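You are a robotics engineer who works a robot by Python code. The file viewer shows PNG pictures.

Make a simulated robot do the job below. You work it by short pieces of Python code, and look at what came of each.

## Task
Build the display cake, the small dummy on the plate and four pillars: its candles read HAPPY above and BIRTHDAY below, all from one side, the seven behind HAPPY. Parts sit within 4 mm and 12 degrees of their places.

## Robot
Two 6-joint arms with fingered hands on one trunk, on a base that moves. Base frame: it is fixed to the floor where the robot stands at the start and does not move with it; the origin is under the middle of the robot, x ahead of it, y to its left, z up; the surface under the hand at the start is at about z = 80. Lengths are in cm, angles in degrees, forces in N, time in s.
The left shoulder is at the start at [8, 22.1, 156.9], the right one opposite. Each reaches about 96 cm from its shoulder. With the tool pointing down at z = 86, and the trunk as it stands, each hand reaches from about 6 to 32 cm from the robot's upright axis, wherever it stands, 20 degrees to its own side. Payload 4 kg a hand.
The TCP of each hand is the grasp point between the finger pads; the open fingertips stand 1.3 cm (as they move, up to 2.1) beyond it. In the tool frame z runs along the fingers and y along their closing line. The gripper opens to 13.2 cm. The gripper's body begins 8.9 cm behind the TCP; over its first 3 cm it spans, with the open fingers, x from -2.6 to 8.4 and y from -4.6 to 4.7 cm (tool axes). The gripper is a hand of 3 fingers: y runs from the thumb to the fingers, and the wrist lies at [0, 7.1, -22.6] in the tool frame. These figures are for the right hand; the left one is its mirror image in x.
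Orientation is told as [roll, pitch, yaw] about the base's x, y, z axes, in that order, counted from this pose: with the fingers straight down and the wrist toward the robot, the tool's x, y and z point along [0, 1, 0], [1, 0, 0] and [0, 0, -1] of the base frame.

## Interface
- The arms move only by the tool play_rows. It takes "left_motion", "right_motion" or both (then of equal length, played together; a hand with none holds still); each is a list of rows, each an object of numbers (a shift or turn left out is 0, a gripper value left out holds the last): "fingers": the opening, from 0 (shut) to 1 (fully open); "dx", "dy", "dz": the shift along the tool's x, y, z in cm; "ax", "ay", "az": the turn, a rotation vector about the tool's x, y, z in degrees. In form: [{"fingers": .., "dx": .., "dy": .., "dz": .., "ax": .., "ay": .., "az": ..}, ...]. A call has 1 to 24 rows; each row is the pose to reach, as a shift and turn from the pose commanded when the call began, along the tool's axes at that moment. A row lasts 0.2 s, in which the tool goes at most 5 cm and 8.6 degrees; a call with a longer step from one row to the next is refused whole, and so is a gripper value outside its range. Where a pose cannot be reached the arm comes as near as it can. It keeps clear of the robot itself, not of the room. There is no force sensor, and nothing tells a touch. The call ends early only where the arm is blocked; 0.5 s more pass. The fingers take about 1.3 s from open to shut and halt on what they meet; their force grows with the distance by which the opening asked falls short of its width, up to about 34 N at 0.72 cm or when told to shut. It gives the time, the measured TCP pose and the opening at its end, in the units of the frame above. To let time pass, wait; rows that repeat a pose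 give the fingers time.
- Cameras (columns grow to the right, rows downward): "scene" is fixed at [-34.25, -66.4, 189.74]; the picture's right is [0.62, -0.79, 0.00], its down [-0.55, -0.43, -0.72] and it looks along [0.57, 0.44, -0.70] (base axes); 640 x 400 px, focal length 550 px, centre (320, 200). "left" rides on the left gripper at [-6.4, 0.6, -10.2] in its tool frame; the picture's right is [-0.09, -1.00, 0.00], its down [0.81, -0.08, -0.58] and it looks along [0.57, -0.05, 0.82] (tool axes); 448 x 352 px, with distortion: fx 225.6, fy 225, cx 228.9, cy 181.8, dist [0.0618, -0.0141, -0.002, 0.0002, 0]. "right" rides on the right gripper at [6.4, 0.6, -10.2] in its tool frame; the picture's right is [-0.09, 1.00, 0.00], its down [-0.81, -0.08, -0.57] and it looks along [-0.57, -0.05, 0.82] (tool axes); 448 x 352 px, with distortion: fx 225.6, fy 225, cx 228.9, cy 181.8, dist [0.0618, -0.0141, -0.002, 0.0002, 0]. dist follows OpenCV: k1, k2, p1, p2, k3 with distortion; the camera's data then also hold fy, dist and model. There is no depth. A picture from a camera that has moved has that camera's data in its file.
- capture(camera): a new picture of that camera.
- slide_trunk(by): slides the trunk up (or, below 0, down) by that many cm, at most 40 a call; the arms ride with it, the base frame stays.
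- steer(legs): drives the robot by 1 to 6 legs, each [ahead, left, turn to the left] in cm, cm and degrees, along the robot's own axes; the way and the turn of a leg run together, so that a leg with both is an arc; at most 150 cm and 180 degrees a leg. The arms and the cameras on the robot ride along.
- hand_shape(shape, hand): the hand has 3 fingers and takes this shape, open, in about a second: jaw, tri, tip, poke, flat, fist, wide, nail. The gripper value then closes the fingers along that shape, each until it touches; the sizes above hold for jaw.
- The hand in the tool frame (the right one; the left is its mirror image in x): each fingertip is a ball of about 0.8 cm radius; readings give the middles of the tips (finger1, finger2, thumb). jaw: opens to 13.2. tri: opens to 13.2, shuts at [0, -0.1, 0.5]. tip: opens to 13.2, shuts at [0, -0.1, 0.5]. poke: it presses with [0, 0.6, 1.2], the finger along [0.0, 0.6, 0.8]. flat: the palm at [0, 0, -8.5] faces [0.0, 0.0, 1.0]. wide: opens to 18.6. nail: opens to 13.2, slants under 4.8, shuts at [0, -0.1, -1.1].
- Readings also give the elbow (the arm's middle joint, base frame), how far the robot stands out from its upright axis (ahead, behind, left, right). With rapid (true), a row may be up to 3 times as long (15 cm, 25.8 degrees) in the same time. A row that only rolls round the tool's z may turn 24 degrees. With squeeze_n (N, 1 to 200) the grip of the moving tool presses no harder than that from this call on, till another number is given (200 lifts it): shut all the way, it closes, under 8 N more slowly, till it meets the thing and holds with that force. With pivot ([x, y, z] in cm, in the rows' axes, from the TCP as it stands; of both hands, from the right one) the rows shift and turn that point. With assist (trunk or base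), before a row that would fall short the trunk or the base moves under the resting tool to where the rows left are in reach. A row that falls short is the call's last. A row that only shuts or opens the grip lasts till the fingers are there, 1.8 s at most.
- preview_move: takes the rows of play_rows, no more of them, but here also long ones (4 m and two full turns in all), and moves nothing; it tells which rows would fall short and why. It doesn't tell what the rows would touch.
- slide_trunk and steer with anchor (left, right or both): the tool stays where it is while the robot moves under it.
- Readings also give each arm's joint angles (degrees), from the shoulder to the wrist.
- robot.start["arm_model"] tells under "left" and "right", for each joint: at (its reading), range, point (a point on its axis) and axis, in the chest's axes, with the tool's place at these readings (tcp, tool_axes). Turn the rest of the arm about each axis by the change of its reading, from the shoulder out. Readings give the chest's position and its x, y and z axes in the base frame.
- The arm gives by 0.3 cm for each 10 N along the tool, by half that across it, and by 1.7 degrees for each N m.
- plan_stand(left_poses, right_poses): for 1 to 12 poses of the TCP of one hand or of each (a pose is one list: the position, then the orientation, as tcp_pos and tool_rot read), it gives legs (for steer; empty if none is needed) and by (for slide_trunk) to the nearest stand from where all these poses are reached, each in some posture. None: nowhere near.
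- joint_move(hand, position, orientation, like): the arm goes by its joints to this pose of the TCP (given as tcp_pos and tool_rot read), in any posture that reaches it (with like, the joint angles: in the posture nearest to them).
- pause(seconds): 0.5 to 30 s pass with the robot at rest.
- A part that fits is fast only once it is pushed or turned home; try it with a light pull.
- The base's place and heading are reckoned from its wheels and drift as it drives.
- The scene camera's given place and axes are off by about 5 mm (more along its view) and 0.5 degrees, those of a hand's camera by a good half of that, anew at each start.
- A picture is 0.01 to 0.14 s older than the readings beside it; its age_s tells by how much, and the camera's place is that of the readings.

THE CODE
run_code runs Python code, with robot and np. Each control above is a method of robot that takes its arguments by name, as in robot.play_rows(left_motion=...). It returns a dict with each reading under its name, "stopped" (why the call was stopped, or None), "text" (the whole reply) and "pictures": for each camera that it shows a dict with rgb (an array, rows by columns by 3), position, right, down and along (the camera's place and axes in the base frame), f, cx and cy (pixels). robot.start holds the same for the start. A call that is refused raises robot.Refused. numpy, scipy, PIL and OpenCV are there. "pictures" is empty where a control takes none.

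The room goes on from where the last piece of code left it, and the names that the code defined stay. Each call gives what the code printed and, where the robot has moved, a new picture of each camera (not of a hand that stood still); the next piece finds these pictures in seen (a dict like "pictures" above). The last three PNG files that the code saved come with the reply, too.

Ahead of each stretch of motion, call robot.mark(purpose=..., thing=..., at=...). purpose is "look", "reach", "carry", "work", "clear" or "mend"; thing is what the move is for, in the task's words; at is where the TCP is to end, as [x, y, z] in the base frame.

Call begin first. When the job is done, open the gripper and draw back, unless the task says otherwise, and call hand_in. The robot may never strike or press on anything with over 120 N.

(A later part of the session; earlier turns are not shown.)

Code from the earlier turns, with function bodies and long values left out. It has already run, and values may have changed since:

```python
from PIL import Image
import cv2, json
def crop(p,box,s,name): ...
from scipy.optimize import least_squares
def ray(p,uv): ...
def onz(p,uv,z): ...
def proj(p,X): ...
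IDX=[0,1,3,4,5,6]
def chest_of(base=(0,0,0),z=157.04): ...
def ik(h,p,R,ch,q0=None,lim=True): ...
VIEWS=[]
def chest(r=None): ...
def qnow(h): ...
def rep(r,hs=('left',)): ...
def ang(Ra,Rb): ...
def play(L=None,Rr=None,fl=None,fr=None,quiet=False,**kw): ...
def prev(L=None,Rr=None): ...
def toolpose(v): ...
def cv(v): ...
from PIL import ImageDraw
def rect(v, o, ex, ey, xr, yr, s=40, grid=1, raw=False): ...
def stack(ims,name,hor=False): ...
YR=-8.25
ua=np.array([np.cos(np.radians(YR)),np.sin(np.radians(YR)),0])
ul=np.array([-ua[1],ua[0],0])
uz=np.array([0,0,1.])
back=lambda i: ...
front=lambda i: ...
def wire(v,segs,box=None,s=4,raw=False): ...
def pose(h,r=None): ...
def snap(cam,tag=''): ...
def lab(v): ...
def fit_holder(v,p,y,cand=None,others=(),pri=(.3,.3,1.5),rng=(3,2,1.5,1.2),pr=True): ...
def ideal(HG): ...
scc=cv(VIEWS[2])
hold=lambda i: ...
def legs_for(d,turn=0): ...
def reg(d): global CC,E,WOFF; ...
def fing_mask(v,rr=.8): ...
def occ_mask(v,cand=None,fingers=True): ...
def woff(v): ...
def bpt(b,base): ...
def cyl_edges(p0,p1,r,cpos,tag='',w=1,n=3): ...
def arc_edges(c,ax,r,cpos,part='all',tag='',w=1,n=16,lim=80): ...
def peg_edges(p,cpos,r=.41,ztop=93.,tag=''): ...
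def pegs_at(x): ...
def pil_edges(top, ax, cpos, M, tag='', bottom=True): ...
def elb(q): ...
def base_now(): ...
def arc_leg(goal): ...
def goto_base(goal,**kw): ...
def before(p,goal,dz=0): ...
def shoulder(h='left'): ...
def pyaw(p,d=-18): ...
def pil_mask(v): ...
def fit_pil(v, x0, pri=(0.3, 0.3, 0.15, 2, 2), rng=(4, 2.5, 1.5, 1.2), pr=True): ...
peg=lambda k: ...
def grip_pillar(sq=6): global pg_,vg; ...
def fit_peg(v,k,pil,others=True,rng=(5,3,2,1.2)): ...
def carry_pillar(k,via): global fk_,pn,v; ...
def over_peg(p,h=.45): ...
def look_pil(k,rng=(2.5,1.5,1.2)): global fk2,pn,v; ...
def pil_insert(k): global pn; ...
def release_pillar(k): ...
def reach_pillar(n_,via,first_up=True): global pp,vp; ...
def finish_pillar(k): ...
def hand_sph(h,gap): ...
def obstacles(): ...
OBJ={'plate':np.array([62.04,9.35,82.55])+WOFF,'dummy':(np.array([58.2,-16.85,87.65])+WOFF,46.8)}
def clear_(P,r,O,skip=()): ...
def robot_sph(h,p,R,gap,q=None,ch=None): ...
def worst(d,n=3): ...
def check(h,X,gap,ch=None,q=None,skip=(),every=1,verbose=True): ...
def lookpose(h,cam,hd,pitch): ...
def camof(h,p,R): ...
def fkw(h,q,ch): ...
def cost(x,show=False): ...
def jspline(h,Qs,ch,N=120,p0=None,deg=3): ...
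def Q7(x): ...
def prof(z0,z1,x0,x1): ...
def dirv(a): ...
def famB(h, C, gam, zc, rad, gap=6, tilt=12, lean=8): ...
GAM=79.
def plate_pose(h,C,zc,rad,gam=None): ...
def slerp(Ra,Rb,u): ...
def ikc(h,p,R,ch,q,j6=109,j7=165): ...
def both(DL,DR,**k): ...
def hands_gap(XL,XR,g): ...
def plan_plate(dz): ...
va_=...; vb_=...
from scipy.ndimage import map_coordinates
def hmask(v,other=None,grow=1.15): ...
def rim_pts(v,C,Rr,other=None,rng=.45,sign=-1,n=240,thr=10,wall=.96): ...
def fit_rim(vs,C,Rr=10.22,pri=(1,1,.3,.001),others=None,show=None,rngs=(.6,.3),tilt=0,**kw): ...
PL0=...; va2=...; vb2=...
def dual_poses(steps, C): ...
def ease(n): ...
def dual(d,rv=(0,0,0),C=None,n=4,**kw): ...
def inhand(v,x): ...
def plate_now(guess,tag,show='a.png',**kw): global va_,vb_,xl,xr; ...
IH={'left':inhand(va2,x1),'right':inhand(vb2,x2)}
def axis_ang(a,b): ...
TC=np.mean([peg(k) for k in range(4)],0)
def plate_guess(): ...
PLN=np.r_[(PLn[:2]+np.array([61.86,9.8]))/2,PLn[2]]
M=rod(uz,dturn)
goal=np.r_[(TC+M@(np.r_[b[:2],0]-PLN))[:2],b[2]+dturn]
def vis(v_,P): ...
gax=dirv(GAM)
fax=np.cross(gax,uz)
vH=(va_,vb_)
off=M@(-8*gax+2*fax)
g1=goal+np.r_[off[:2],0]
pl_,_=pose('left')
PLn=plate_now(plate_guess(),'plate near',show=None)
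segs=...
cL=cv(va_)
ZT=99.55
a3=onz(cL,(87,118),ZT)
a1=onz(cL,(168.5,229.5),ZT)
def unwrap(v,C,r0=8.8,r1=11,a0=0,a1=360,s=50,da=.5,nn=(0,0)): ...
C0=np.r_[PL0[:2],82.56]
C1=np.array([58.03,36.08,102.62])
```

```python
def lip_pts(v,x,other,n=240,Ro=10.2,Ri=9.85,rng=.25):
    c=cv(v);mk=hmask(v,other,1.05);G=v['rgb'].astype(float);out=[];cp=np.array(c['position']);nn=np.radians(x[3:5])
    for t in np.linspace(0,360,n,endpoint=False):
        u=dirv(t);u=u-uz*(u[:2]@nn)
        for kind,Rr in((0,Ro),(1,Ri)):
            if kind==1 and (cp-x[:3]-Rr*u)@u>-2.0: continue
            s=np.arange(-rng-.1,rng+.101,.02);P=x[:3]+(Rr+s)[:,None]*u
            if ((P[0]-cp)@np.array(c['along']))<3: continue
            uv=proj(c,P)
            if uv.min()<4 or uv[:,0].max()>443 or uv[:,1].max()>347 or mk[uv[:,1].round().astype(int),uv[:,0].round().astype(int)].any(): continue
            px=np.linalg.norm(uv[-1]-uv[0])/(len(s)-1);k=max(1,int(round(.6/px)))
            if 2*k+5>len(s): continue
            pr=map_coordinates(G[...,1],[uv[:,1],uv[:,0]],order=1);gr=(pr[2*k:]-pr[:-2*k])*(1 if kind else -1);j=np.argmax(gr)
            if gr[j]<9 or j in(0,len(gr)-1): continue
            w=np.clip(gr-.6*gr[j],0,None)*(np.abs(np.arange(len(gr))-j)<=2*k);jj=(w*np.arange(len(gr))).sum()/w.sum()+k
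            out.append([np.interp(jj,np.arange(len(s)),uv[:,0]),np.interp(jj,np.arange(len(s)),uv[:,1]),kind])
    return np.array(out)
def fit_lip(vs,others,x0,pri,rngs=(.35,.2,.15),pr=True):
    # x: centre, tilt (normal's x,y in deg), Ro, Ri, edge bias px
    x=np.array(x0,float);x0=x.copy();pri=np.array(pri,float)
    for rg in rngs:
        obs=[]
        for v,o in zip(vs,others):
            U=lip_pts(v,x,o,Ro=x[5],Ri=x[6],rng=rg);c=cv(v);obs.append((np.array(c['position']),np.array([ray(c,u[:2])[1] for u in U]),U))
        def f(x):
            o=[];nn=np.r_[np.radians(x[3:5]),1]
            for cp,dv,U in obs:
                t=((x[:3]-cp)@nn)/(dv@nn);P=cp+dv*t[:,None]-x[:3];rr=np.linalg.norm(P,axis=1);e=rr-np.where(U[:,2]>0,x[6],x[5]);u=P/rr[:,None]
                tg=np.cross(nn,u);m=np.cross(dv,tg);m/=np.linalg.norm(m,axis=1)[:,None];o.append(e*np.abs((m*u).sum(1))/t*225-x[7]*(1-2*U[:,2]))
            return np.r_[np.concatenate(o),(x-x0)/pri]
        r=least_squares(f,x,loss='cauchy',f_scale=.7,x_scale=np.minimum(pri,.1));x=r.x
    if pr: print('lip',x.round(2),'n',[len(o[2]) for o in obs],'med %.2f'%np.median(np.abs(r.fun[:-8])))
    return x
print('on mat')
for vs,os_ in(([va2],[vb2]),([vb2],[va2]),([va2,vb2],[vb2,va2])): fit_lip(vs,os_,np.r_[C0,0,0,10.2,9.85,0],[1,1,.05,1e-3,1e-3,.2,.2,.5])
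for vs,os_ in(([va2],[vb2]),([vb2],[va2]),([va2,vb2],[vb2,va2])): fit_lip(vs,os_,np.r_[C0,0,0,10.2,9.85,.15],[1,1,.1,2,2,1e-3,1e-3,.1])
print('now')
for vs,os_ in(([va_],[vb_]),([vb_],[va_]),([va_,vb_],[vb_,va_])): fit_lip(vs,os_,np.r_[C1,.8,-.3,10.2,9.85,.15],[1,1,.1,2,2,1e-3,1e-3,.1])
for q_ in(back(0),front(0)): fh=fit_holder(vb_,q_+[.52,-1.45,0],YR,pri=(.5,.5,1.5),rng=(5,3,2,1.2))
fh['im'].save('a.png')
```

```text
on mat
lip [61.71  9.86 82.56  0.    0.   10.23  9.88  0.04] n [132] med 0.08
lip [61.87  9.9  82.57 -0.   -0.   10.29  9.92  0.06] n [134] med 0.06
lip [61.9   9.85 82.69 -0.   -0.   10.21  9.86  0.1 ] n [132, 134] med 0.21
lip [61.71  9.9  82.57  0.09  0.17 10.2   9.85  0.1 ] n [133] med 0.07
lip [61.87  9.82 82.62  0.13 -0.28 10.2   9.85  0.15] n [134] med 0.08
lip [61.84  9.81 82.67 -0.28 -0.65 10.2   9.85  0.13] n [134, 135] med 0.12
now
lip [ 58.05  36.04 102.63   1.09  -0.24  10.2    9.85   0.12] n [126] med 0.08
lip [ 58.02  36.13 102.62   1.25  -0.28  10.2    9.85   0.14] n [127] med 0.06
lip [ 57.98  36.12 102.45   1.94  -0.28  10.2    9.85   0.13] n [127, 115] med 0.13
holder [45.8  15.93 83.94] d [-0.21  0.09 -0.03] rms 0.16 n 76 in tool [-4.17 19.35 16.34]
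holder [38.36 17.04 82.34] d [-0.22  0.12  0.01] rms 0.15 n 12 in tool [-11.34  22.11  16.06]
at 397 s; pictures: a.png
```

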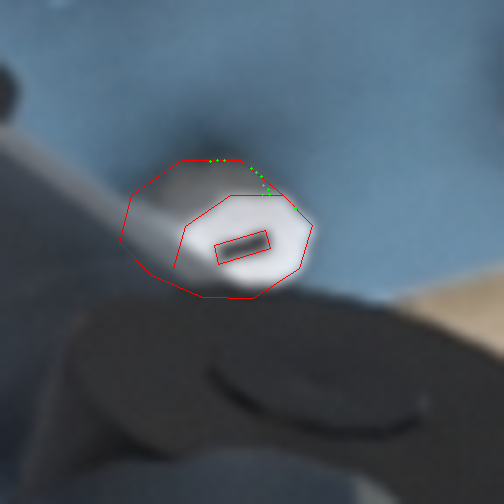

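```python
def line_fit(v,p0,d,z,s0,s1,rng=.8,other=None,plate=None,step=.25,pr='',ch=None):
    c=cv(v);mk=hmask(v,other,1.05);Lb=lab(c);cp=np.array(c['position']);nr=np.cross(uz,d);p0=np.r_[p0[:2],z];S=[];o=np.arange(-rng,rng+.001,.02)
    for s in np.arange(s0,s1,step):
        P=p0+s*d+o[:,None]*nr;uv=proj(c,P)
        if (P[0]-cp)@np.array(c['along'])<5 or uv.min()<4 or uv[:,0].max()>443 or uv[:,1].max()>347 or mk[uv[:,1].round().astype(int),uv[:,0].round().astype(int)].any(): continue
        if plate is not None and any((np.linalg.norm((cp+(P-cp)*((zz-cp[2])/(z-cp[2]))-plate)[:,:2],axis=1)<10.5).any() for zz in(plate[2],plate[2]-1)): continue
        px=np.linalg.norm(uv[-1]-uv[0])/(len(o)-1);k=max(1,int(round(.7/px)))
        if 2*k+5>len(o): continue
        p_=np.array([map_coordinates(Lb[...,i],[uv[:,1],uv[:,0]],order=1) for i in range(3)]);g=np.linalg.norm((p_[:,2*k:]-p_[:,:-2*k])*np.array(ch or[1,1.5,1.5])[:,None],axis=0);j=np.argmax(g)
        if g[j]<4 or j in(0,len(g)-1): continue
        w=np.clip(g-.6*g[j],0,None)*(np.abs(np.arange(len(g))-j)<=2*k);S.append((s,(w*o[k:-k]).sum()/w.sum()))
    S=np.array(S)
    if len(S)<8: print(pr,'few');return None
    r=least_squares(lambda x:x[0]+x[1]*(S[:,0]-S[:,0].mean())-S[:,1],[np.median(S[:,1]),0],loss='cauchy',f_scale=.04)
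    print(pr,'s %.0f..%.0f n %d  off %.2f at %.1f  angle %+.2f  med %.3f'%(S[0,0],S[-1,0],len(S),r.x[0],S[:,0].mean(),np.degrees(r.x[1]),np.median(np.abs(r.fun))));return r.x,S
vpre=[v for v in VIEWS if v['tag']=='pre plate']
mL=PL0+10.9*ul;tE=PL0-31.2*ua
line_fit(vpre[0],mL,ua,80.6,-26,12,rng=.5,pr='A mat left, left cam low')
line_fit(vH[0],mL,ua,80.6,-26,12,rng=.6,plate=PLN,pr='A mat left, left cam high')
line_fit(vH[0],tE,ul,80,-30,30,rng=.9,plate=PLN,pr='A table, left');line_fit(vH[1],tE,ul,80,-30,30,rng=.9,plate=PLN,pr='A table, right')
line_fit(vH[1],tE+3.2*ua,ul,80.6,-30,30,rng=.9,plate=PLN,pr='A mat front, right')
dB=np.array([.31,-1.35,0]);C1=np.array([58.04,36.07,102.62])
line_fit(vb_,mL+dB,ua,80.6,-26,12,rng=.7,plate=C1,pr='B mat left, right cam')
line_fit(vb_,tE+dB,ul,80,-30,30,rng=.9,plate=C1,pr='B table, right');line_fit(va_,tE+dB,ul,80,30,70,rng=.9,plate=C1,pr='B table, left')
for i in(2,4): fit_holder(vH[1],front(i)+[.2,-.1,0],YR,pri=(.5,.5,1.5),rng=(4,3,2,1.2))
```

```text
A mat left, left cam low s -26..6 n 111  off 0.01 at -11.3  angle +0.12  med 0.011
A mat left, left cam high s 2..7 n 23  off 0.04 at 4.5  angle +0.09  med 0.004
A table, left s 10..17 n 28  off 0.17 at 13.9  angle -0.30  med 0.013
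A table, right s -13..-3 n 40  off -0.05 at -8.1  angle +0.16  med 0.024
A mat front, right s -13..-6 n 20  off -0.60 at -8.7  angle +0.31  med 0.016
B mat left, right cam s -17..-2 n 61  off 0.15 at -9.5  angle -0.27  med 0.010
B table, right s 21..23 n 9  off 0.35 at 22.0  angle -0.10  med 0.014
B table, left s 48..51 n 12  off 0.09 at 49.6  angle -0.02  med 0.168
holder [36.63  5.95 82.34] d [ 0.15 -0.04 -0.03] rms 0.16 n 37 in tool [-27.64   3.95  14.97]
holder [34.7  -6.27 82.34] d [0. 0. 0.] rms nan n 0 in tool [-27.24  16.21  13.33]
at 397 s; pictures: none, as the robot has not moved
```

```python
vS=(va_,vb_);TB_=TC+np.array([.29,-1.34,0]);dS=(TB_-np.array([58.05,36.04,0]))*[1,1,0];print(dS);pS={h:pose(h) for h in IH}
robot.mark(purpose='carry',thing='plate',at=list(pose('left')[0]+dS))
r=robot.steer(legs=legs_for(dS));rep(r,('left','right'))
va_=snap('left','plate over');vb_=snap('right','plate over');print([pose(h)[0]-pS[h][0] for h in IH],axis_ang(va_,vb_))
C2=C1+dS
xl=fit_lip([va_],[vb_],np.r_[C2,1,-.3,10.2,9.85,.15],[1,1,.1,2,2,1e-3,1e-3,.1]);xr=fit_lip([vb_],[va_],np.r_[C2,1,-.3,10.2,9.85,.15],[1,1,.1,2,2,1e-3,1e-3,.1])
o_=np.r_[TB_[:2],89.55]
stack([rect(v_,o_,-ul,ua,(-20,0),(-8,14),s=35,grid=2) for v_ in(vS[0],va_)],'a.png',True)
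```

```text
[2.46 7.62 0.  ]
t400.4 stop=None trunk 158.3 | l [63.93, 49.49, 103.31] [-0.1, 9.5, 59.8] gap 6.42 q [22, 32, 0, 58, 46, -112, 70] | r [56.79, 38.07, 103.25] [12.2, 7.8, -118.4] gap 6.44 q [-36, 26, 0, 67, 33, -55, 118]
[array([ 2.48,  7.6 , -0.16]), array([ 2.51,  7.57, -0.06])] (np.float64(59.63119930530694), np.float64(-0.31394365026285614), np.float64(21.833791964524334))
lip [ 60.6   43.58 102.61   0.12   0.37  10.2    9.85   0.1 ] n [128] med 0.09
lip [ 60.53  43.7  102.55   0.67   0.24  10.2    9.85   0.16] n [134] med 0.07
at 400 s; pictures: scene, right, left, a.png
```

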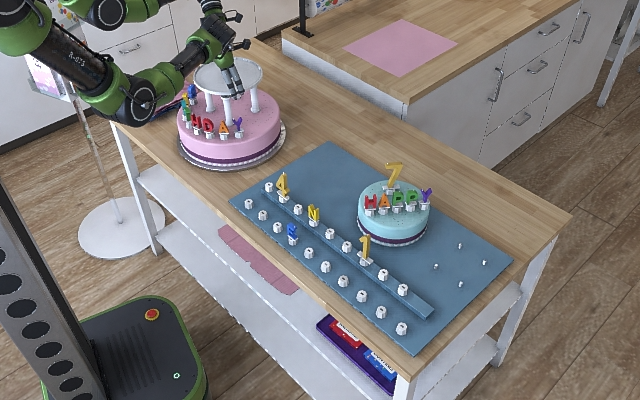

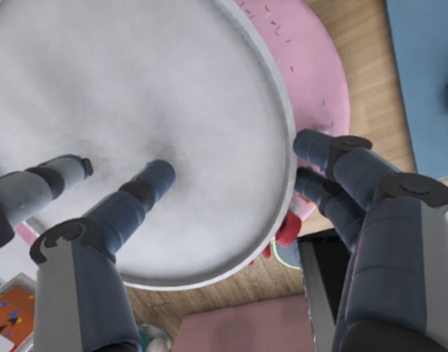

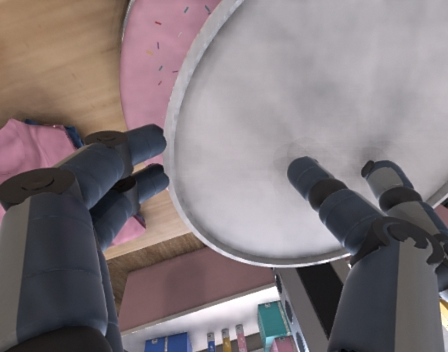

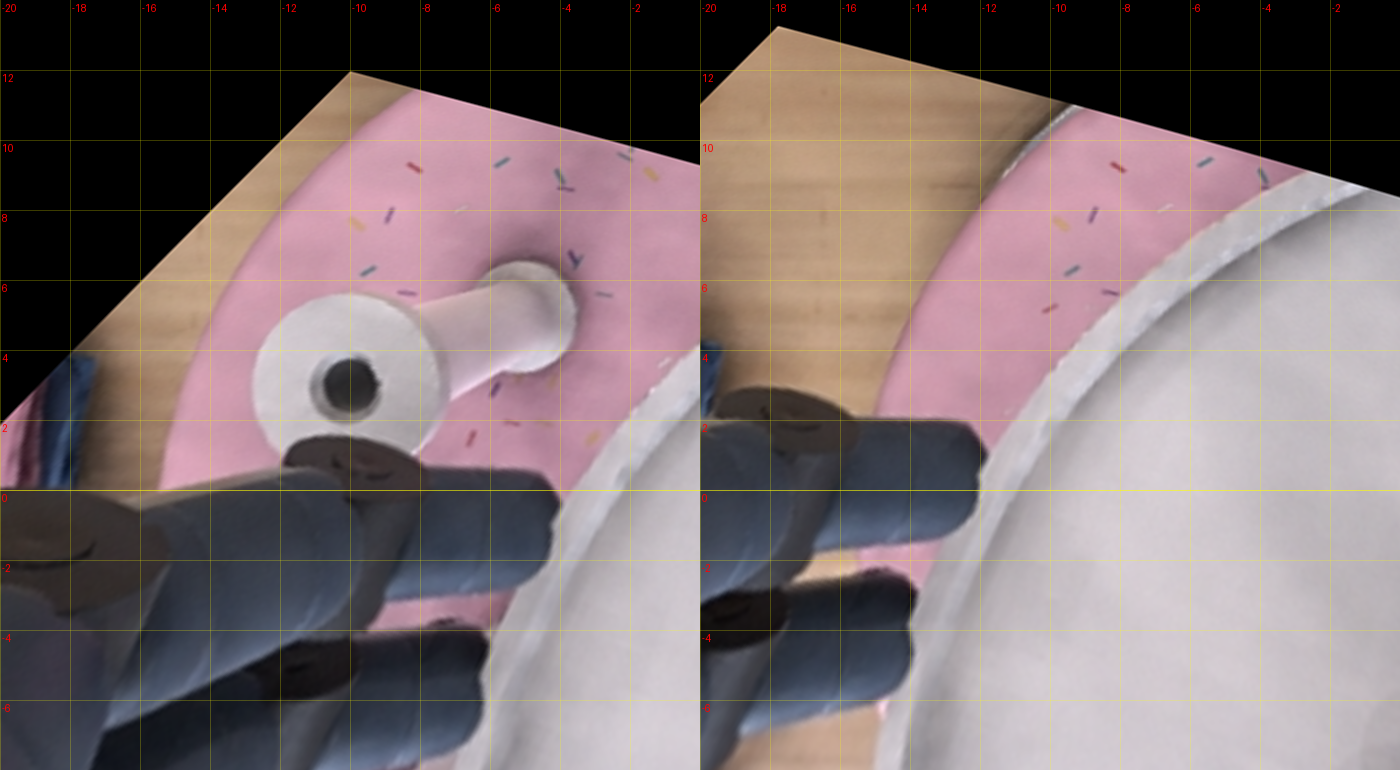

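```python
def spr_shift(v0,v1,o_,xr,yr,s=40):
    a=[np.asarray(rect(v_,o_,-ul,ua,xr,yr,s=s,grid=0)).astype(np.float32).mean(2) for v_ in(v0,v1)];a=[cv2.GaussianBlur(x,(0,0),2)-cv2.GaussianBlur(x,(0,0),14) for x in a];m=int(.5*s)
    r_=cv2.matchTemplate(a[1],a[0][m:-m,m:-m],cv2.TM_CCOEFF_NORMED);j=np.unravel_index(r_.argmax(),r_.shape);return (-(j[1]-m)*ul-(j[0]-m)*ua)/s,r_.max()
def over_state(tag,dz):
    global va_,vb_,xl,xr,TN
    va_=snap('left',tag);vb_=snap('right',tag);g_=np.r_[plate_guess()[:2],C2[2]+dz]
    xl=fit_lip([va_],[vb_],np.r_[g_,.3,.2,10.2,9.85,.15],[1,1,.3,2,2,1e-3,1e-3,.1]);xr=fit_lip([vb_],[va_],np.r_[g_,.3,.2,10.2,9.85,.15],[1,1,.3,2,2,1e-3,1e-3,.1])
    sh,sc=spr_shift(vS[0],va_,o_,(-10.6,-7.2),(6.4,10));TN=TB_+sh;print('tower',TN[:2],'score %.2f'%sc,'plate-tower',xl[:2]-TN[:2],'tcp z',toolpose(va_)[0][2].round(2),toolpose(vb_)[0][2].round(2),'in hand',inhand(va_,xl),inhand(vb_,xr),'axis',np.round(axis_ang(va_,vb_),2))
over_state('plate over',0);e_=np.r_[TN[:2]-xl[:2],0]*.85
robot.mark(purpose='carry',thing='plate',at=list(pose('left')[0]+e_-2.05*uz))
dual(e_-.4*uz,C=xl[:3],n=2);over_state('plate over',-.4)
if np.linalg.norm(xl[:2]-TN[:2])<.14:
    rep(robot.slide_trunk(by=-1.2),('left','right'));over_state('plate in',-1.6)
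```

```text
lip [ 60.59  43.58 102.59   0.19   0.36  10.2    9.85   0.1 ] n [128] med 0.09
lip [ 60.53  43.7  102.54   0.71   0.19  10.2    9.85   0.16] n [133] med 0.07
tower [60.5  43.56] score 0.96 plate-tower [0.09 0.02] tcp z 103.23 103.21 in hand [-0.07 -6.63  1.76] [ 0.13 -6.57  1.63] axis [59.63 -0.31 21.83]
t401.3 stop=None trunk 158.4 | l [63.95, 49.58, 103.0] [-0.1, 9.5, 59.8] gap 6.42 q [22, 32, 0, 58, 45, -111, 70] | r [56.83, 37.92, 102.76] [12.2, 7.9, -118.4] gap 6.41 q [-36, 26, 0, 66, 34, -54, 117]
lip [ 60.53  43.54 102.25   0.93  -0.03  10.2    9.85   0.12] n [124] med 0.08
lip [ 60.48  43.61 102.13   1.47  -0.4   10.2    9.85   0.15] n [134] med 0.09
tower [60.53 43.58] score 0.96 plate-tower [-0.   -0.04] tcp z 102.91 102.77 in hand [-0.04 -6.63  1.77] [ 0.12 -6.6   1.63] axis [59.71  0.05 21.91]
t402.4 stop=None trunk 157.4 | l [63.91, 49.35, 101.79] [-0.1, 9.4, 59.8] gap 6.43 q [22, 32, 0, 57, 45, -111, 69] | r [56.75, 37.95, 101.66] [12.4, 7.9, -118.3] gap 6.41 q [-36, 26, 0, 66, 34, -54, 117]
lip [ 60.5   43.46 101.08   0.02   0.48  10.2    9.85   0.12] n [129] med 0.08
lip [ 60.51  43.63 100.98   0.25   0.46  10.2    9.85   0.17] n [131] med 0.07
tower [60.51 43.46] score 0.94 plate-tower [-0.01  0.  ] tcp z 101.78 101.61 in hand [-0.04 -6.6   1.8 ] [ 0.1  -6.6   1.62] axis [59.76  0.11 21.76]
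at 402 s; pictures: scene, right, left
```

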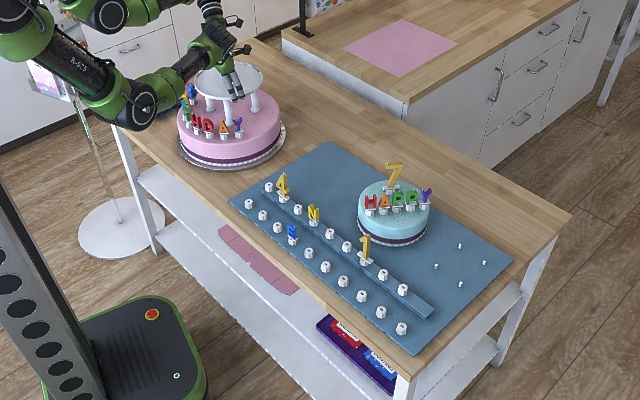

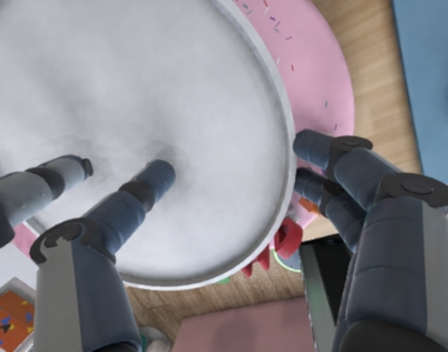

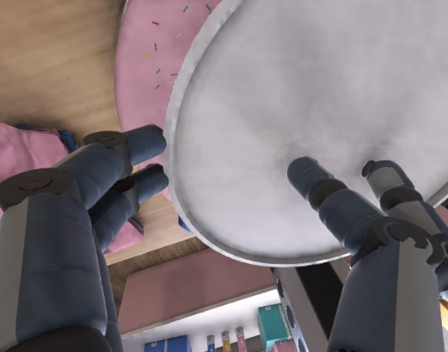

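```python
dual([0,0,-.8],C=xl[:3],n=3);over_state('plate home',-2.1)
```

```text
t403.4 stop=None trunk 157.4 | l [63.88, 49.35, 101.16] [-0.3, 9.1, 59.6] gap 6.44 q [22, 32, 0, 56, 45, -110, 68] | r [56.94, 37.97, 101.03] [12.4, 7.8, -118.3] gap 6.46 q [-36, 26, 0, 64, 34, -53, 116]
lip [ 60.48  43.39 100.59  -0.67  -0.02  10.2    9.85   0.1 ] n [130] med 0.09
lip [ 60.51  43.59 100.54  -0.18   0.19  10.2    9.85   0.17] n [135] med 0.08
tower [60.44 43.52] score 0.96 plate-tower [ 0.03 -0.13] tcp z 101.18 100.98 in hand [-0.09 -6.69  1.67] [ 0.2  -6.58  1.42] axis [59.74  0.23 21.75]
at 403 s; pictures: scene, right, left
```

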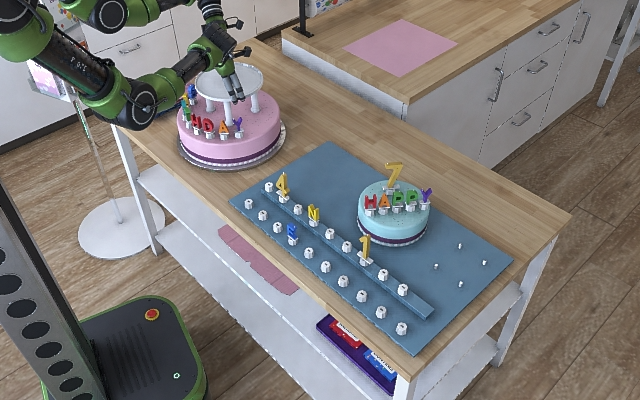

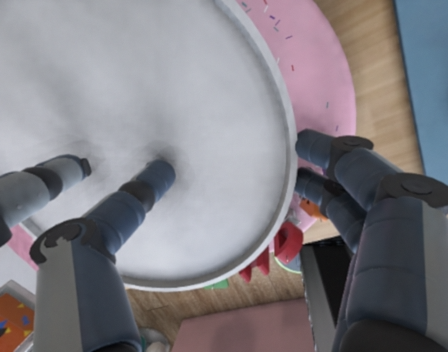

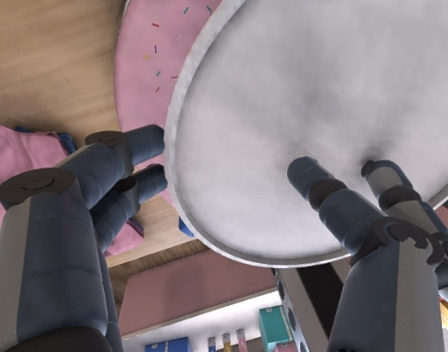

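```python
RD=9.2
def famA(h,C,a,zc,rad,gap=6.5,lean=40,slope=0):
    # thumb and inner finger side by side on the wall; rad: radius of both ball centres; slope>0: finger lower than thumb
    m=1 if h=='left' else -1;T=np.array([0,-(gap/2+.85),.45]);F=np.array([m*1.2,gap/2+.8,.5]);e=(F-T)/np.linalg.norm(F-T);zt=np.array([0,0,1.]);zt=zt-e*(zt@e);zt/=np.linalg.norm(zt)
    out=dirv(a);tg=m*np.cross(uz,out);s=np.radians(slope);ew=np.cos(s)*tg-np.sin(s)*uz;dn=-uz-ew*(-uz@ew);dn/=np.linalg.norm(dn);zw=np.cos(np.radians(lean))*dn-np.sin(np.radians(lean))*out
    R=np.c_[ew,zw,np.cross(ew,zw)]@np.c_[e,zt,np.cross(e,zt)].T;half=np.linalg.norm(F-T)/2*np.cos(s)
    return np.r_[C[:2],zc]+out*np.sqrt(rad**2-half**2)-R@((T+F)/2),R
QA=Q7([10,15,90,40,-60,150])
for D_,zr in((68,52),(72,48)):
  ch_=chest_of((0,0,0),85+zr);C_=np.array([D_,0,85])
  for lean in(30,45):
    for sl in(-15,0,15):
        print(D_,zr,lean,sl,' '.join(str(ik('left',*famA('left',C_,90+d,85,10,6.5,lean,sl),ch_,QA,lim=False)[0][IDX].round(0).astype(int)) for d in(-15,0,15)))
```

```text
68 52 30 -15 [  0  51  26  40 -62 157] [  0  34  58  31 -65 180] [ -1  23  75  21 -64 200]
68 52 30 0 [  1  36  53  46 -60 154] [  0  24  72  34 -56 174] [ -3  15  85  18 -52 196]
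68 52 30 15 [  2  27  63  57 -54 141] [  0  16  80  42 -44 161] [ -5   8  91  17 -36 190]
68 52 45 -15 [  4  55  12  57 -59 149] [  5  33  53  48 -61 176] [  3  20  74  37 -56 196]
68 52 45 0 [  5  43  34  65 -61 142] [  5  25  64  55 -54 164] [  2  13  81  41 -45 185]
68 52 45 15 [  6  34  45  76 -59 129] [  5  19  70  68 -47 146] [  1   7  85  52 -32 167]
72 48 30 -15 [  0  62  12  41 -57 155] [  0  42  50  31 -65 180] [ -1  31  70  21 -66 200]
72 48 30 0 [  1  45  44  46 -60 153] [  0  31  67  33 -58 175] [ -3  22  82  18 -55 197]
72 48 30 15 [  2  34  58  56 -55 143] [  0  23  76  40 -46 164] [ -4  15  89  16 -41 192]
72 48 45 -15 [  3  59  12  55 -58 152] [  4  41  45  47 -61 176] [  3  27  70  36 -58 198]
72 48 45 0 [  5  57  12  69 -57 135] [  4  32  59  53 -55 167] [  2  20  79  38 -48 189]
72 48 45 15 [  6  43  37  76 -59 130] [  5  25  67  65 -48 151] [  1  14  83  46 -35 173]
at 403 s; pictures: none, as the robot has not moved
```

```python
reg(np.array([60.47,43.5])-TC[:2]);TC=np.mean([peg(k) for k in range(4)],0)
DC=np.array([57.89,-17.77,87.65]);OBJ['plate']=np.r_[TC[:2],100.55];OBJ['dummy']=(DC,46.6)
DD=66;THP=9.;DLT=10.;LA=45;SA=13;GA=6.5;ZC=85.0;ZTR=136.3
bP=np.r_[(DC-DD*dirv(THP))[:2],THP];chP=chest_of(bP,ZTR);print(bP,bP[:2]@ua[:2])
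def dummy_pose(h,C,gam,zc,rad): return famA(h,C,gam if h=='left' else gam+180,zc,rad,GA,LA,SA)
QP={}
for h in IH:
    Q,W=check(h,[dummy_pose(h,DC,THP+90+DLT,ZC+dz,rd) for dz,rd in((0,10),(0,13),(10,13))],GA,ch=chP,q=QA,skip=('dummy',),verbose=False);QP[h]=Q[1];print(h,Q[:2,IDX].round(0).tolist(),worst(W,5))
    Q,W=check(h,[dummy_pose(h,DC,THP+90-DLT,ZC+1.5,10)],GA,ch=chP,q=QA,skip=('dummy',),verbose=False);print(' turned',Q[:,IDX].round(0).tolist(),worst(W,3))
    p,R=dummy_pose(h,DC,THP+90+DLT,ZC,10);S=hand_sph(h,GA);P=p+S[:,:3]@R.T;print(' finger gaps',(np.linalg.norm((P-DC)[:21,:2],axis=1)-S[:21,3]-RD).reshape(3,7).round(1).tolist(),'z',P[[0,7,14],2].round(1))
def plan_off():
    ch=chest();out=[];gx=dirv(axis_ang(va_,vb_)[0])
    for h,s in(('left',1),('right',-1)):
        p0,R0n=pose(h);q0=ik(h,p0,R0n,ch,qnow(h))[0];qe=QP[h];pe,Re=fkw(h,qe,ch)
        Qs=[q0,ikc(h,p0+s*.8*gx+.05*uz,R0n,ch,q0,113),ikc(h,p0+s*1.5*gx+.3*uz,R0n,ch,q0,113),ikc(h,p0+s*1.8*gx+2*uz,R0n,ch,q0,112),ikc(h,p0+s*2*gx+6*uz,R0n,ch,q0,108)]
        qm=(Qs[-1]+qe)/2;Qs+=[ikc(h,(p0+pe)/2*[1,1,0]+110*uz,fkw(h,qm,ch)[1],ch,qm),qe]
        out.append(jspline(h,Qs,ch,p0=(p0,R0n),N=241))
    # common timing: slow while near the plate
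    DL,DR=out;c=[0]
    for i in range(len(DL)-1):
        u=i/240;vv=np.interp(u,[0,.35,.6,1],[.5,.7,2.5,3.5]);c.append(c[-1]+max(max(np.linalg.norm(D[i+1][0]-D[i][0])/vv,ang(D[i][1],D[i+1][1])/7.5) for D in out))
    n=int(np.ceil(c[-1]))+2;k=np.arange(n)+.5;w=np.minimum(1,(n-k)/3.5);s_=np.cumsum(w)/w.sum()*c[-1];I=np.clip(np.round(np.interp(s_,c,np.arange(241))).astype(int),0,240)
    return [DL[i] for i in I],[DR[i] for i in I]
XL,XR=plan_off();print(len(XL))
for h,X in(('left',XL),('right',XR)): Q,W=check(h,X,GA,every=2);print(worst(W,4))
print(hands_gap(XL,XR,GA).round(1));print(prev(L=XL,Rr=XR)['text'][:100])
```

```text
map offset [-0.1  -0.93  0.  ]
[ -7.3  -28.09   9.  ] -3.190533658400348
left [[3.0, 8.0, 86.0, 54.0, -40.0, 165.0], [7.0, 8.0, 86.0, 57.0, -43.0, 161.0]] 4 -1.5 table 1.0 N 1.0 bh3 2.1 bk3 2.4
 turned [[6.0, 24.0, 66.0, 68.0, -58.0, 145.0]] 4 0.5 table 2.5 seven1 3.4
 finger gaps [[-0.0, 0.7, 1.4, 2.4, 3.1, 4.2, 5.1], [1.3, 2.0, 2.7, 3.9, 4.6, 5.7, 6.7], [-0.1, 0.5, 1.1, 1.9, 2.5, 3.6, 4.6]] z [84.1 82.5 85.9]
right [[6.0, 25.0, 62.0, 69.0, -58.0, 142.0], [10.0, 27.0, 59.0, 71.0, -60.0, 140.0]] table 1.0 D4 1.3 D3 4.4 D2 6.4 seven-1 7.8
 turned [[3.0, 8.0, 88.0, 52.0, -41.0, 168.0]] D4 -0.3 table 2.5 D3 3.0
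 finger gaps [[1.3, 2.0, 2.7, 3.9, 4.6, 5.7, 6.7], [-0.0, 0.7, 1.4, 2.4, 3.1, 4.2, 5.1], [-0.1, 0.5, 1.1, 1.9, 2.5, 3.6, 4.6]] z [82.5 84.1 85.9]
22
0 [ 64.1  49.8 101.2] [  22.   33.   53.   44. -109.   67.] e0.00 el [ 30.  31. -29.] plate -0.0 pil3 2.4 pil1 4.3
2 [ 64.6  50.6 101.7] [  23.   34.   53.   44. -110.   67.] e0.00 el [ 30.  31. -29.] plate 0.5 pil3 2.2 pil1 4.6
4 [ 65.   50.9 103.3] [  23.   32.   58.   45. -111.   69.] e0.00 el [ 29.  31. -29.] plate 2.0 pil3 3.2 pil1 5.7
6 [ 64.9  49.7 105.9] [  22.   25.   76.   47. -105.   80.] e0.00 el [ 25.  29. -32.] plate 3.6 pil3 5.5 pil2 8.1
8 [ 64.1  46.9 107.2] [ 20.  21.  83.  48. -96.  96.] e0.00 el [ 24.  28. -34.] plate 4.6 pil3 5.9 pil2 7.5
10 [ 63.   43.7 107.6] [ 17.  19.  86.  49. -88. 109.] e0.00 el [ 22.  27. -34.] plate 4.9 pil3 5.9 pil1 6.8
12 [ 62.   40.2 107.6] [ 15.  16.  88.  51. -79. 122.] e0.00 el [ 21.  26. -35.] plate 4.5 pil3 6.6 pil0 7.0
14 [ 61.   37.  107.3] [ 13.  14.  88.  52. -70. 133.] e0.00 el [ 20.  25. -35.] plate 3.8 pil0 5.5 pil2 6.0
16 [ 60.3  33.9 107. ] [ 11.  12.  88.  54. -60. 144.] e0.00 el [ 19.  24. -36.] plate 3.2 pil0 4.8 pil2 6.1
18 [ 59.7  31.4 106.5] [  9.   9.  87.  56. -51. 154.] e0.00 el [ 17.  24. -36.] plate 2.7 pil0 5.5 L7 7.5
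20 [ 59.5  29.9 106.1] [  7.   8.  86.  57. -43. 161.] e0.00 el [ 16.  23. -37.] plate 3.1 pil0 6.0 L7 6.9
21 [ 59.5  29.9 106.1] [  7.   8.  86.  57. -43. 161.] e0.00 el [ 16.  23. -37.] plate 3.1 pil0 6.0 L7 6.9
plate -0.0 pil3 2.1 pil1 4.3 pil0 4.8
0 [ 56.7  37.5 101. ] [-35.  27.  63.  35. -53. 115.] e0.00 el [ 24. -10. -32.] plate -0.3 pil0 2.2 L7 2.6
2 [ 56.2  36.7 101.5] [-35.  25.  66.  35. -54. 115.] e0.00 el [ 24. -11. -32.] plate 0.2 pil0 1.9 L7 3.0
4 [ 56.   36.4 103.3] [-34.  25.  70.  34. -57. 117.] e0.00 el [ 23. -11. -32.] plate 1.7 pil0 3.3 L7 4.8
6 [ 56.1  33.9 106.2] [-31.  25.  75.  35. -62. 123.] e0.00 el [ 24. -12. -32.] plate 5.0 pil0 6.4 pil2 7.4
8 [ 56.1  29.6 107.4] [-25.  24.  77.  39. -64. 128.] e0.00 el [ 25. -14. -32.] plate 6.5 L7 9.3 pil0 9.4
10 [ 56.   25.3 107.9] [-19.  24.  76.  43. -65. 132.] e0.00 el [ 26. -16. -32.] plate 8.7 L7 11.4 pil2 12.3
12 [ 55.8  21.1 107.9] [-13.  25.  74.  49. -65. 135.] e0.00 el [ 26. -18. -32.] plate 12.0 L7 13.8 4 14.5
14 [ 55.5  16.8 107.6] [ -7.  25.  71.  54. -64. 137.] e0.00 el [ 27. -20. -32.] 4 12.5 plate 15.9 L7 16.5
16 [ 55.1  12.3 107.2] [ -1.  26.  68.  60. -63. 139.] e0.00 el [ 27. -22. -32.] 4 11.1 seven1 17.9 seven-1 19.6
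18 [ 54.4   7.8 106.6] [  5.  26.  63.  66. -62. 139.] e0.00 el [ 27. -24. -32.] 4 10.3 seven1 14.0 seven-1 15.6
20 [ 53.7   4.3 106.1] [ 10.  27.  59.  71. -60. 140.] e0.00 el [ 27. -25. -32.] 4 10.3 seven1 11.8 D0 13.2
21 [ 53.7   4.3 106.1] [ 10.  27.  59.  71. -60. 140.] e0.00 el [ 27. -25. -32.] 4 10.3 seven1 11.8 D0 13.2
plate -0.3 pil0 1.9 L7 2.6 L6 3.8
[ 3.7  4.7  5.5  5.9  6.2  6.5  7.1  7.9  8.8  9.8 10.8 11.6 12.2 13.2 14.  15.3 16.5 18.  19.9 21.3 23.  23. ]
every row is in reach
left fingertips at the last pose, as now bent (base frame): [[56.3, 31.5, 103.
at 403 s; pictures: scene
```

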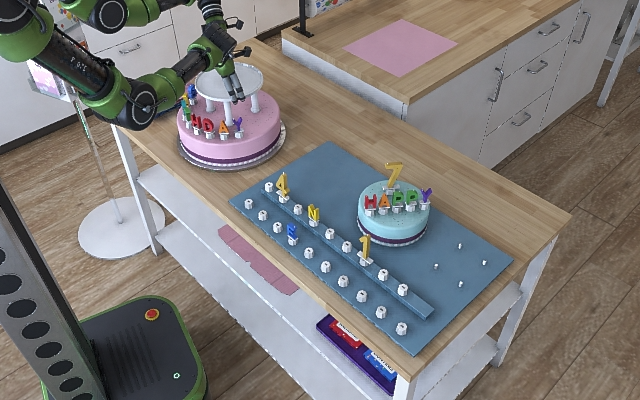

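```python
ZC=85.2;O=obstacles()
for gam in(96,102,108):
  for la in(22,30,38):
    s=''
    for sl in(0,10,20):
        T=famA('left',DC,gam,ZC,11,GA,la,sl);J=[]
        for ps in(9,17):
            ch_=chest_of(np.r_[(DC-68*dirv(ps))[:2],ps],136.3);q=ik('left',*T,ch_,QA,lim=False)[0];J.append(int(q[6]))
        s+=' | sl%d J7 %s %s'%(sl,J,worst(clear_(*robot_sph('left',*T,GA,q,ch_),O,('dummy','table','D0','D1')),1))
    print(gam,la,s)
for la in(40,48,55):
  for sl in(10,17,24):
    ch_=chest_of((0,0,0),136.3);C_=np.array([68,0,85]);o=[]
    for d in(-20,-14,-8,5): T=famA('right',C_,270+d,ZC,10,GA,la,sl);q=ik('right',*T,ch_,QA,lim=False)[0];o.append((int(q[3]),int(q[6])))
    S=hand_sph('right',GA);P=T[0]+S[:,:3]@T[1].T;print('right',la,sl,o,'lowest tip %.1f cam %.1f'%((P[:21,2]-S[:21,3]).min(),(P[21:,2]-S[21:,3]).min()))
```

```text
96 22  | sl0 J7 [172, 162] seven1 5.1 | sl10 J7 [167, 155] seven1 4.9 | sl20 J7 [158, 146] N 4.6
96 30  | sl0 J7 [169, 159] seven1 5.1 | sl10 J7 [161, 151] 4 3.9 | sl20 J7 [150, 140] 4 2.3
96 38  | sl0 J7 [165, 154] 4 3.2 | sl10 J7 [156, 146] 4 1.4 | sl20 J7 [143, 134] 4 -0.3
102 22  | sl0 J7 [180, 170] N 4.5 | sl10 J7 [176, 164] N 4.0 | sl20 J7 [169, 155] N 3.1
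102 30  | sl0 J7 [177, 166] N 4.3 | sl10 J7 [170, 159] N 3.9 | sl20 J7 [160, 148] N 3.0
102 38  | sl0 J7 [173, 162] 4 2.6 | sl10 J7 [164, 153] 4 1.4 | sl20 J7 [150, 141] 4 0.5
108 22  | sl0 J7 [189, 178] N 3.5 | sl10 J7 [186, 173] N 2.9 | sl20 J7 [182, 165] N 2.1
108 30  | sl0 J7 [185, 174] N 3.2 | sl10 J7 [180, 167] N 2.6 | sl20 J7 [171, 156] N 1.6
108 38  | sl0 J7 [181, 170] 4 2.6 | sl10 J7 [172, 161] 4 2.2 | sl20 J7 [159, 148] N 1.4
right 40 10 [(91, 193), (87, 180), (81, 170), (67, 153)] lowest tip 82.2 cam 86.8
right 40 17 [(92, 187), (88, 172), (83, 161), (69, 144)] lowest tip 81.8 cam 86.5
right 40 24 [(92, 177), (88, 160), (84, 149), (71, 134)] lowest tip 81.4 cam 86.3
right 48 10 [(88, 181), (83, 170), (77, 162), (60, 146)] lowest tip 82.0 cam 85.0
right 48 17 [(88, 169), (84, 158), (78, 150), (62, 137)] lowest tip 81.6 cam 84.8
right 48 24 [(88, 152), (84, 143), (78, 137), (62, 127)] lowest tip 81.2 cam 84.6
right 55 10 [(84, 168), (78, 160), (71, 154), (52, 141)] lowest tip 81.8 cam 83.3
right 55 17 [(84, 153), (78, 147), (72, 142), (53, 131)] lowest tip 81.4 cam 83.2
right 55 24 [(83, 134), (78, 132), (72, 129), (53, 121)] lowest tip 81.0 cam 83.1
at 403 s; pictures: none, as the robot has not moved
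```

```python
LAs={'left':30,'right':52};SAs={'left':15,'right':15};ZC=85.3;GP=102.;DD=67;THP=12.;ZTR=136.3
def dummy_pose(h,C,gam,zc,rad): return famA(h,C,gam if h=='left' else gam+180,zc,rad,GA,LAs[h],SAs[h])
bP=np.r_[(DC-DD*dirv(THP))[:2],THP];chP=chest_of(bP,ZTR);print(bP,bP[:2]@ua[:2],arc_leg(bP))
for h in IH:
    Q,W=check(h,[dummy_pose(h,DC,GP,ZC+dz,rd) for dz,rd in((0,10),(0,13),(10,13))],GA,ch=chP,q=QA,skip=('dummy',),verbose=False);QP[h]=Q[1];print(h,Q[:2,IDX].round(0).tolist(),worst(W,5))
    Q,W=check(h,[dummy_pose(h,DC,GP-15,ZC+dz,10) for dz in(0,2)],GA,ch=chP,q=QA,skip=('dummy',),verbose=False);print(' turned',Q[:,IDX].round(0).tolist(),worst(W,4))
    p,R=dummy_pose(h,DC,GP,ZC,10);S=hand_sph(h,GA);P=p+S[:,:3]@R.T;print(' finger gaps',(np.linalg.norm((P-DC)[:21,:2],axis=1)-S[:21,3]-RD).reshape(3,7).round(1).tolist(),'z',P[[0,7,14],2].round(1))
XL,XR=plan_off();print(len(XL))
for h,X in(('left',XL),('right',XR)): Q,W=check(h,X,GA,every=4);print(worst(W,4))
print(hands_gap(XL,XR,GA).round(1).min());print(prev(L=XL,Rr=XR)['text'][:30])
for v_,uv in((vH[0],(200,312)),(vH[0],(150,318)),(vH[0],(260,298)),(vS[0],(200,305)),(vS[0],(130,330))): print(onz(cv(v_),uv,0).round(0))
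print('stand',onz(scc,(122,229),0) if isinstance(scc,dict) else None)
```

```text
[ -7.65 -31.7   12.  ] -3.0180368310324748 [3.82, -75.59, 34.81]
left [[0.0, 14.0, 84.0, 41.0, -46.0, 163.0], [4.0, 15.0, 83.0, 44.0, -48.0, 159.0]] table 1.7 4 2.2 N 3.0 D0 3.6 seven1 3.9
 turned [[2.0, 25.0, 68.0, 55.0, -55.0, 144.0], [2.0, 25.0, 72.0, 53.0, -57.0, 147.0]] table 1.7 4 3.2 seven1 3.4 seven-1 4.6
 finger gaps [[-0.0, 0.5, 1.1, 1.7, 2.3, 3.0, 3.7], [1.7, 2.2, 2.7, 3.6, 4.2, 5.0, 5.7], [-0.1, 0.3, 0.6, 1.1, 1.4, 2.2, 2.9]] z [84.2 83.2 86.3]
right [[7.0, 19.0, 68.0, 76.0, -51.0, 143.0], [11.0, 20.0, 66.0, 77.0, -54.0, 142.0]] D4 0.7 table 1.0 D3 3.8 D2 6.1 seven-1 8.2
 turned [[4.0, 6.0, 84.0, 66.0, -34.0, 158.0], [4.0, 6.0, 88.0, 61.0, -36.0, 163.0]] D4 -0.3 table 1.0 D3 3.0 D2 4.9
 finger gaps [[1.0, 1.9, 2.7, 3.9, 4.8, 6.0, 7.2], [-0.0, 0.8, 1.6, 2.6, 3.5, 4.7, 5.8], [-0.1, 0.6, 1.2, 2.2, 2.9, 4.1, 5.3]] z [82.5 84.2 86.3]
20
0 [ 64.1  49.8 101.2] [  22.   33.   53.   44. -109.   67.] e0.00 el [ 30.  31. -29.] plate -0.0 pil3 2.4 pil1 4.3
4 [ 65.   50.9 103.4] [  23.   32.   59.   45. -111.   69.] e0.00 el [ 29.  31. -30.] plate 2.1 pil3 3.3 pil1 5.8
8 [ 64.6  46.1 107.5] [ 18.  22.  83.  45. -95.  98.] e0.00 el [ 24.  27. -33.] plate 5.1 pil3 6.3 pil2 7.3
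12 [ 63.3  38.1 107.8] [ 11.  19.  86.  44. -76. 128.] e0.00 el [ 23.  25. -34.] plate 4.9 pil2 6.5 pil0 7.4
16 [ 62.6  30.7 106.9] [  5.  16.  84.  44. -55. 153.] e0.00 el [ 21.  23. -35.] plate 3.4 pil2 5.9 pil0 7.3
19 [ 62.5  28.8 106.6] [  4.  15.  83.  44. -48. 159.] e0.00 el [ 21.  23. -35.] plate 3.4 pil2 7.1 pil0 8.1
plate -0.0 pil3 2.1 pil1 4.3 pil2 5.3
0 [ 56.7  37.5 101. ] [-35.  27.  63.  35. -53. 115.] e0.00 el [ 24. -10. -32.] plate -0.3 pil0 2.2 L7 2.6
4 [ 56.   36.4 103.5] [-34.  25.  70.  33. -58. 117.] e0.00 el [ 23. -11. -32.] plate 1.8 pil0 3.4 L7 4.9
8 [ 55.7  28.7 107.5] [-23.  23.  78.  41. -63. 130.] e0.00 el [ 24. -15. -33.] plate 6.9 L7 9.4 pil0 10.1
12 [ 54.9  18.8 107.7] [ -8.  21.  77.  56. -61. 138.] e0.00 el [ 24. -20. -34.] 4 13.0 plate 14.5 L7 14.7
16 [ 53.3   8.1 106.8] [  7.  20.  69.  72. -56. 141.] e0.00 el [ 24. -24. -34.] 4 9.9 seven1 14.4 D0 15.5
19 [ 52.4   4.6 106.4] [ 11.  20.  66.  77. -54. 142.] e0.00 el [ 23. -25. -34.] 4 9.7 seven1 12.8 D0 12.8
plate -0.3 pil0 1.9 L7 2.6 L6 3.8
3.7
every row is in reach
left fin
[-169.   52.    0.]
[-159.   99.    0.]
[-168.  -10.    0.]
[-134.  146.    0.]
[-126.  219.    0.]
stand [ 44.58 116.05   0.  ]
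at 403 s; pictures: scene
```

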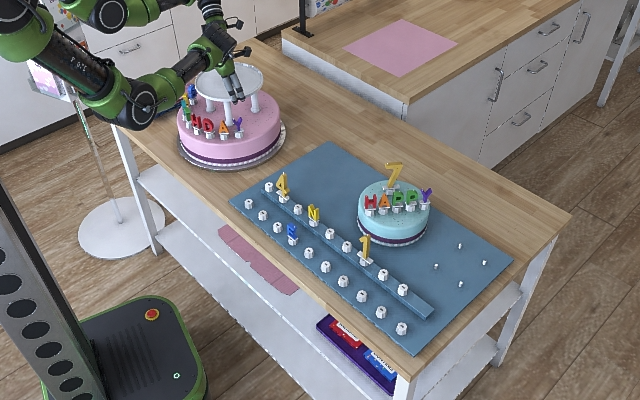

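```python
robot.mark(purpose='clear',thing='plate',at=list(XL[-1][0]))
play(L=XL,Rr=XR)
va_=snap('left','off plate');vb_=snap('right','off plate');vs_=snap('scene','off plate')
segs=[(np.array([np.r_[TC[:2],z]+10.22*dirv(t) for t in range(0,361,6)]),(255,0,0)) for z in(100.52,99.55)]
wire(vs_,segs,(165,45,295,180),8).save('a.png');crop(vs_,(165,45,295,180),8,'b.png')
```

```text
t408.6 stop=None trunk 157.4 | l [62.48, 28.77, 106.66] [28.2, 18.6, 149.4] gap 6.41 q [4, 14, 0, 85, 44, -49, 160] | r [52.22, 4.75, 106.13] [-50.5, 21.1, 162.6] gap 6.39 q [11, 18, 0, 68, 77, -54, 142]
at 409 s; pictures: scene, right, left, a.png, b.png
```

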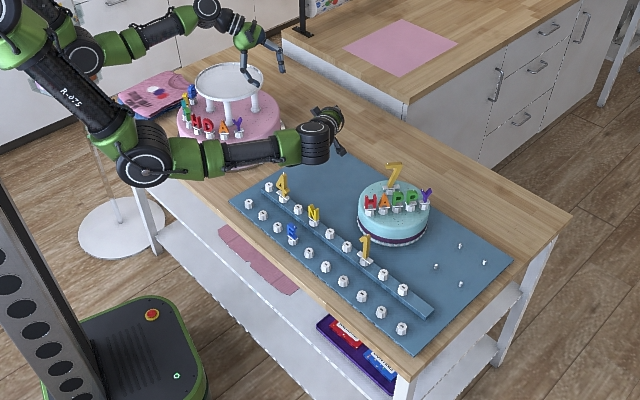

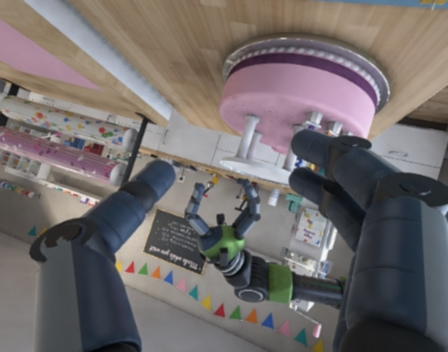

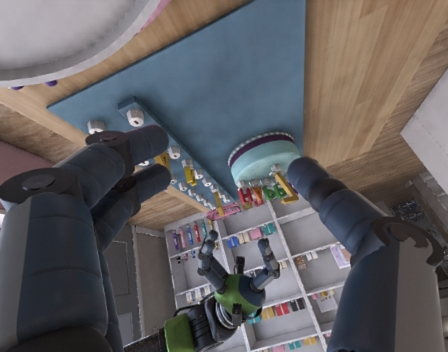

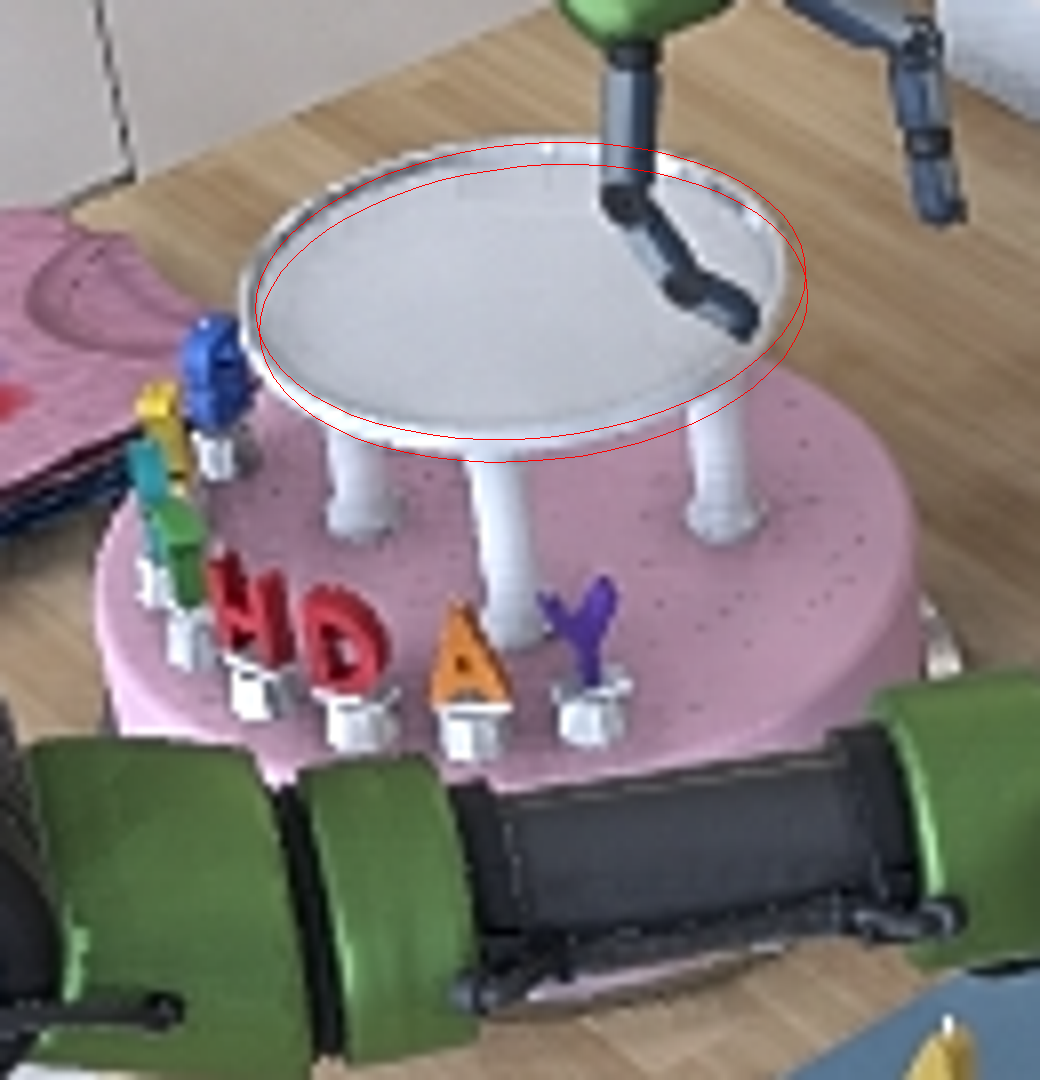

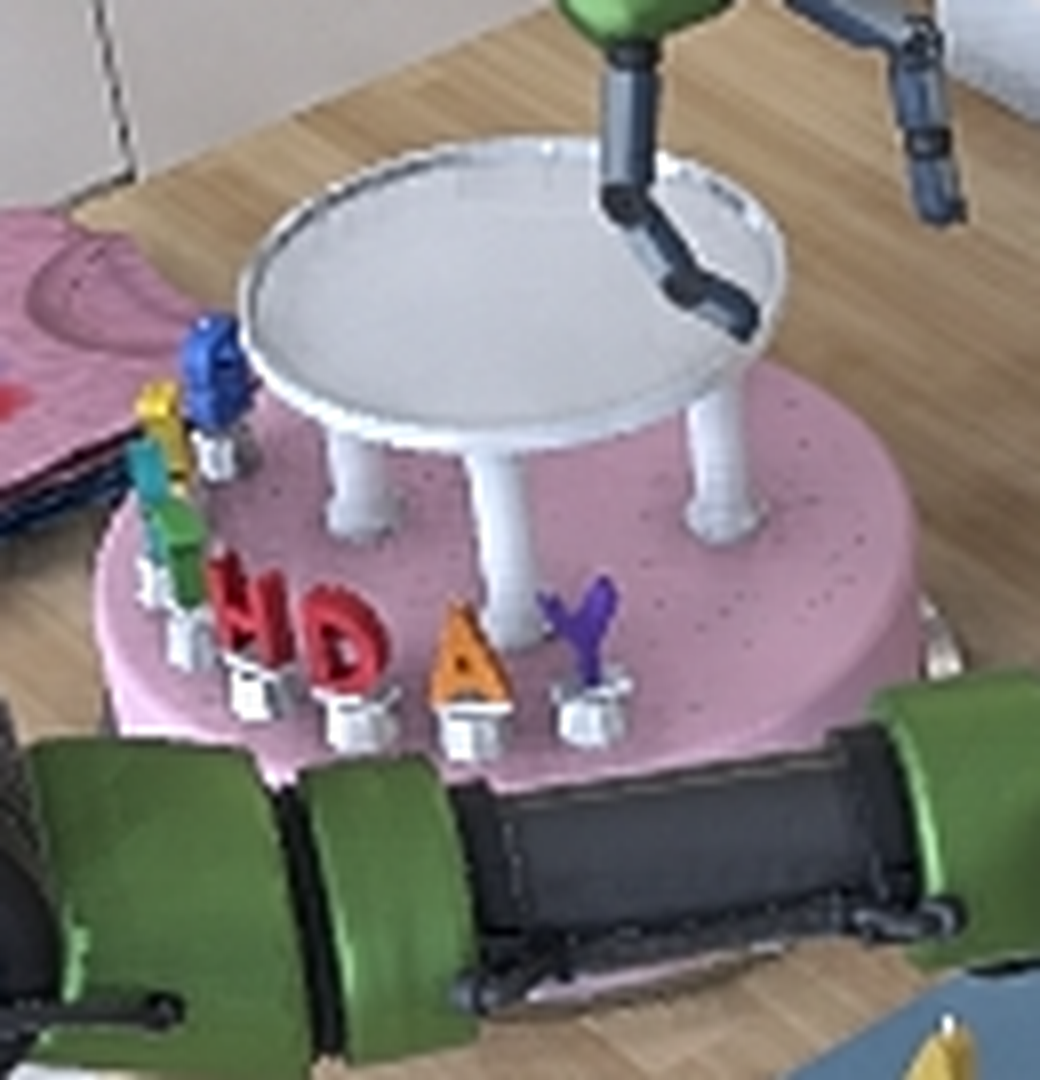

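```python
c=cv(vb_);cp=np.array(c['position']);hv=(TC-cp)*[1,1,0];hv/=np.linalg.norm(hv);print(cp)
rect(vb_,np.r_[TC[:2],99.55],np.cross(hv,uz),uz,(-16,16),(-16,6),s=40,grid=0).save('a.png')
fit_lip([va_],[vb_],np.r_[TC[:2],100.52,0,0,10.2,9.85,.15],[1,1,.05,1e-3,1e-3,1e-3,1e-3,.1])
```

```text
[ 47.74  -6.62 107.25]
lip [ 60.48  43.48 100.52  -0.    -0.    10.2    9.85   0.09] n [59] med 0.07
at 409 s; pictures: a.png
```

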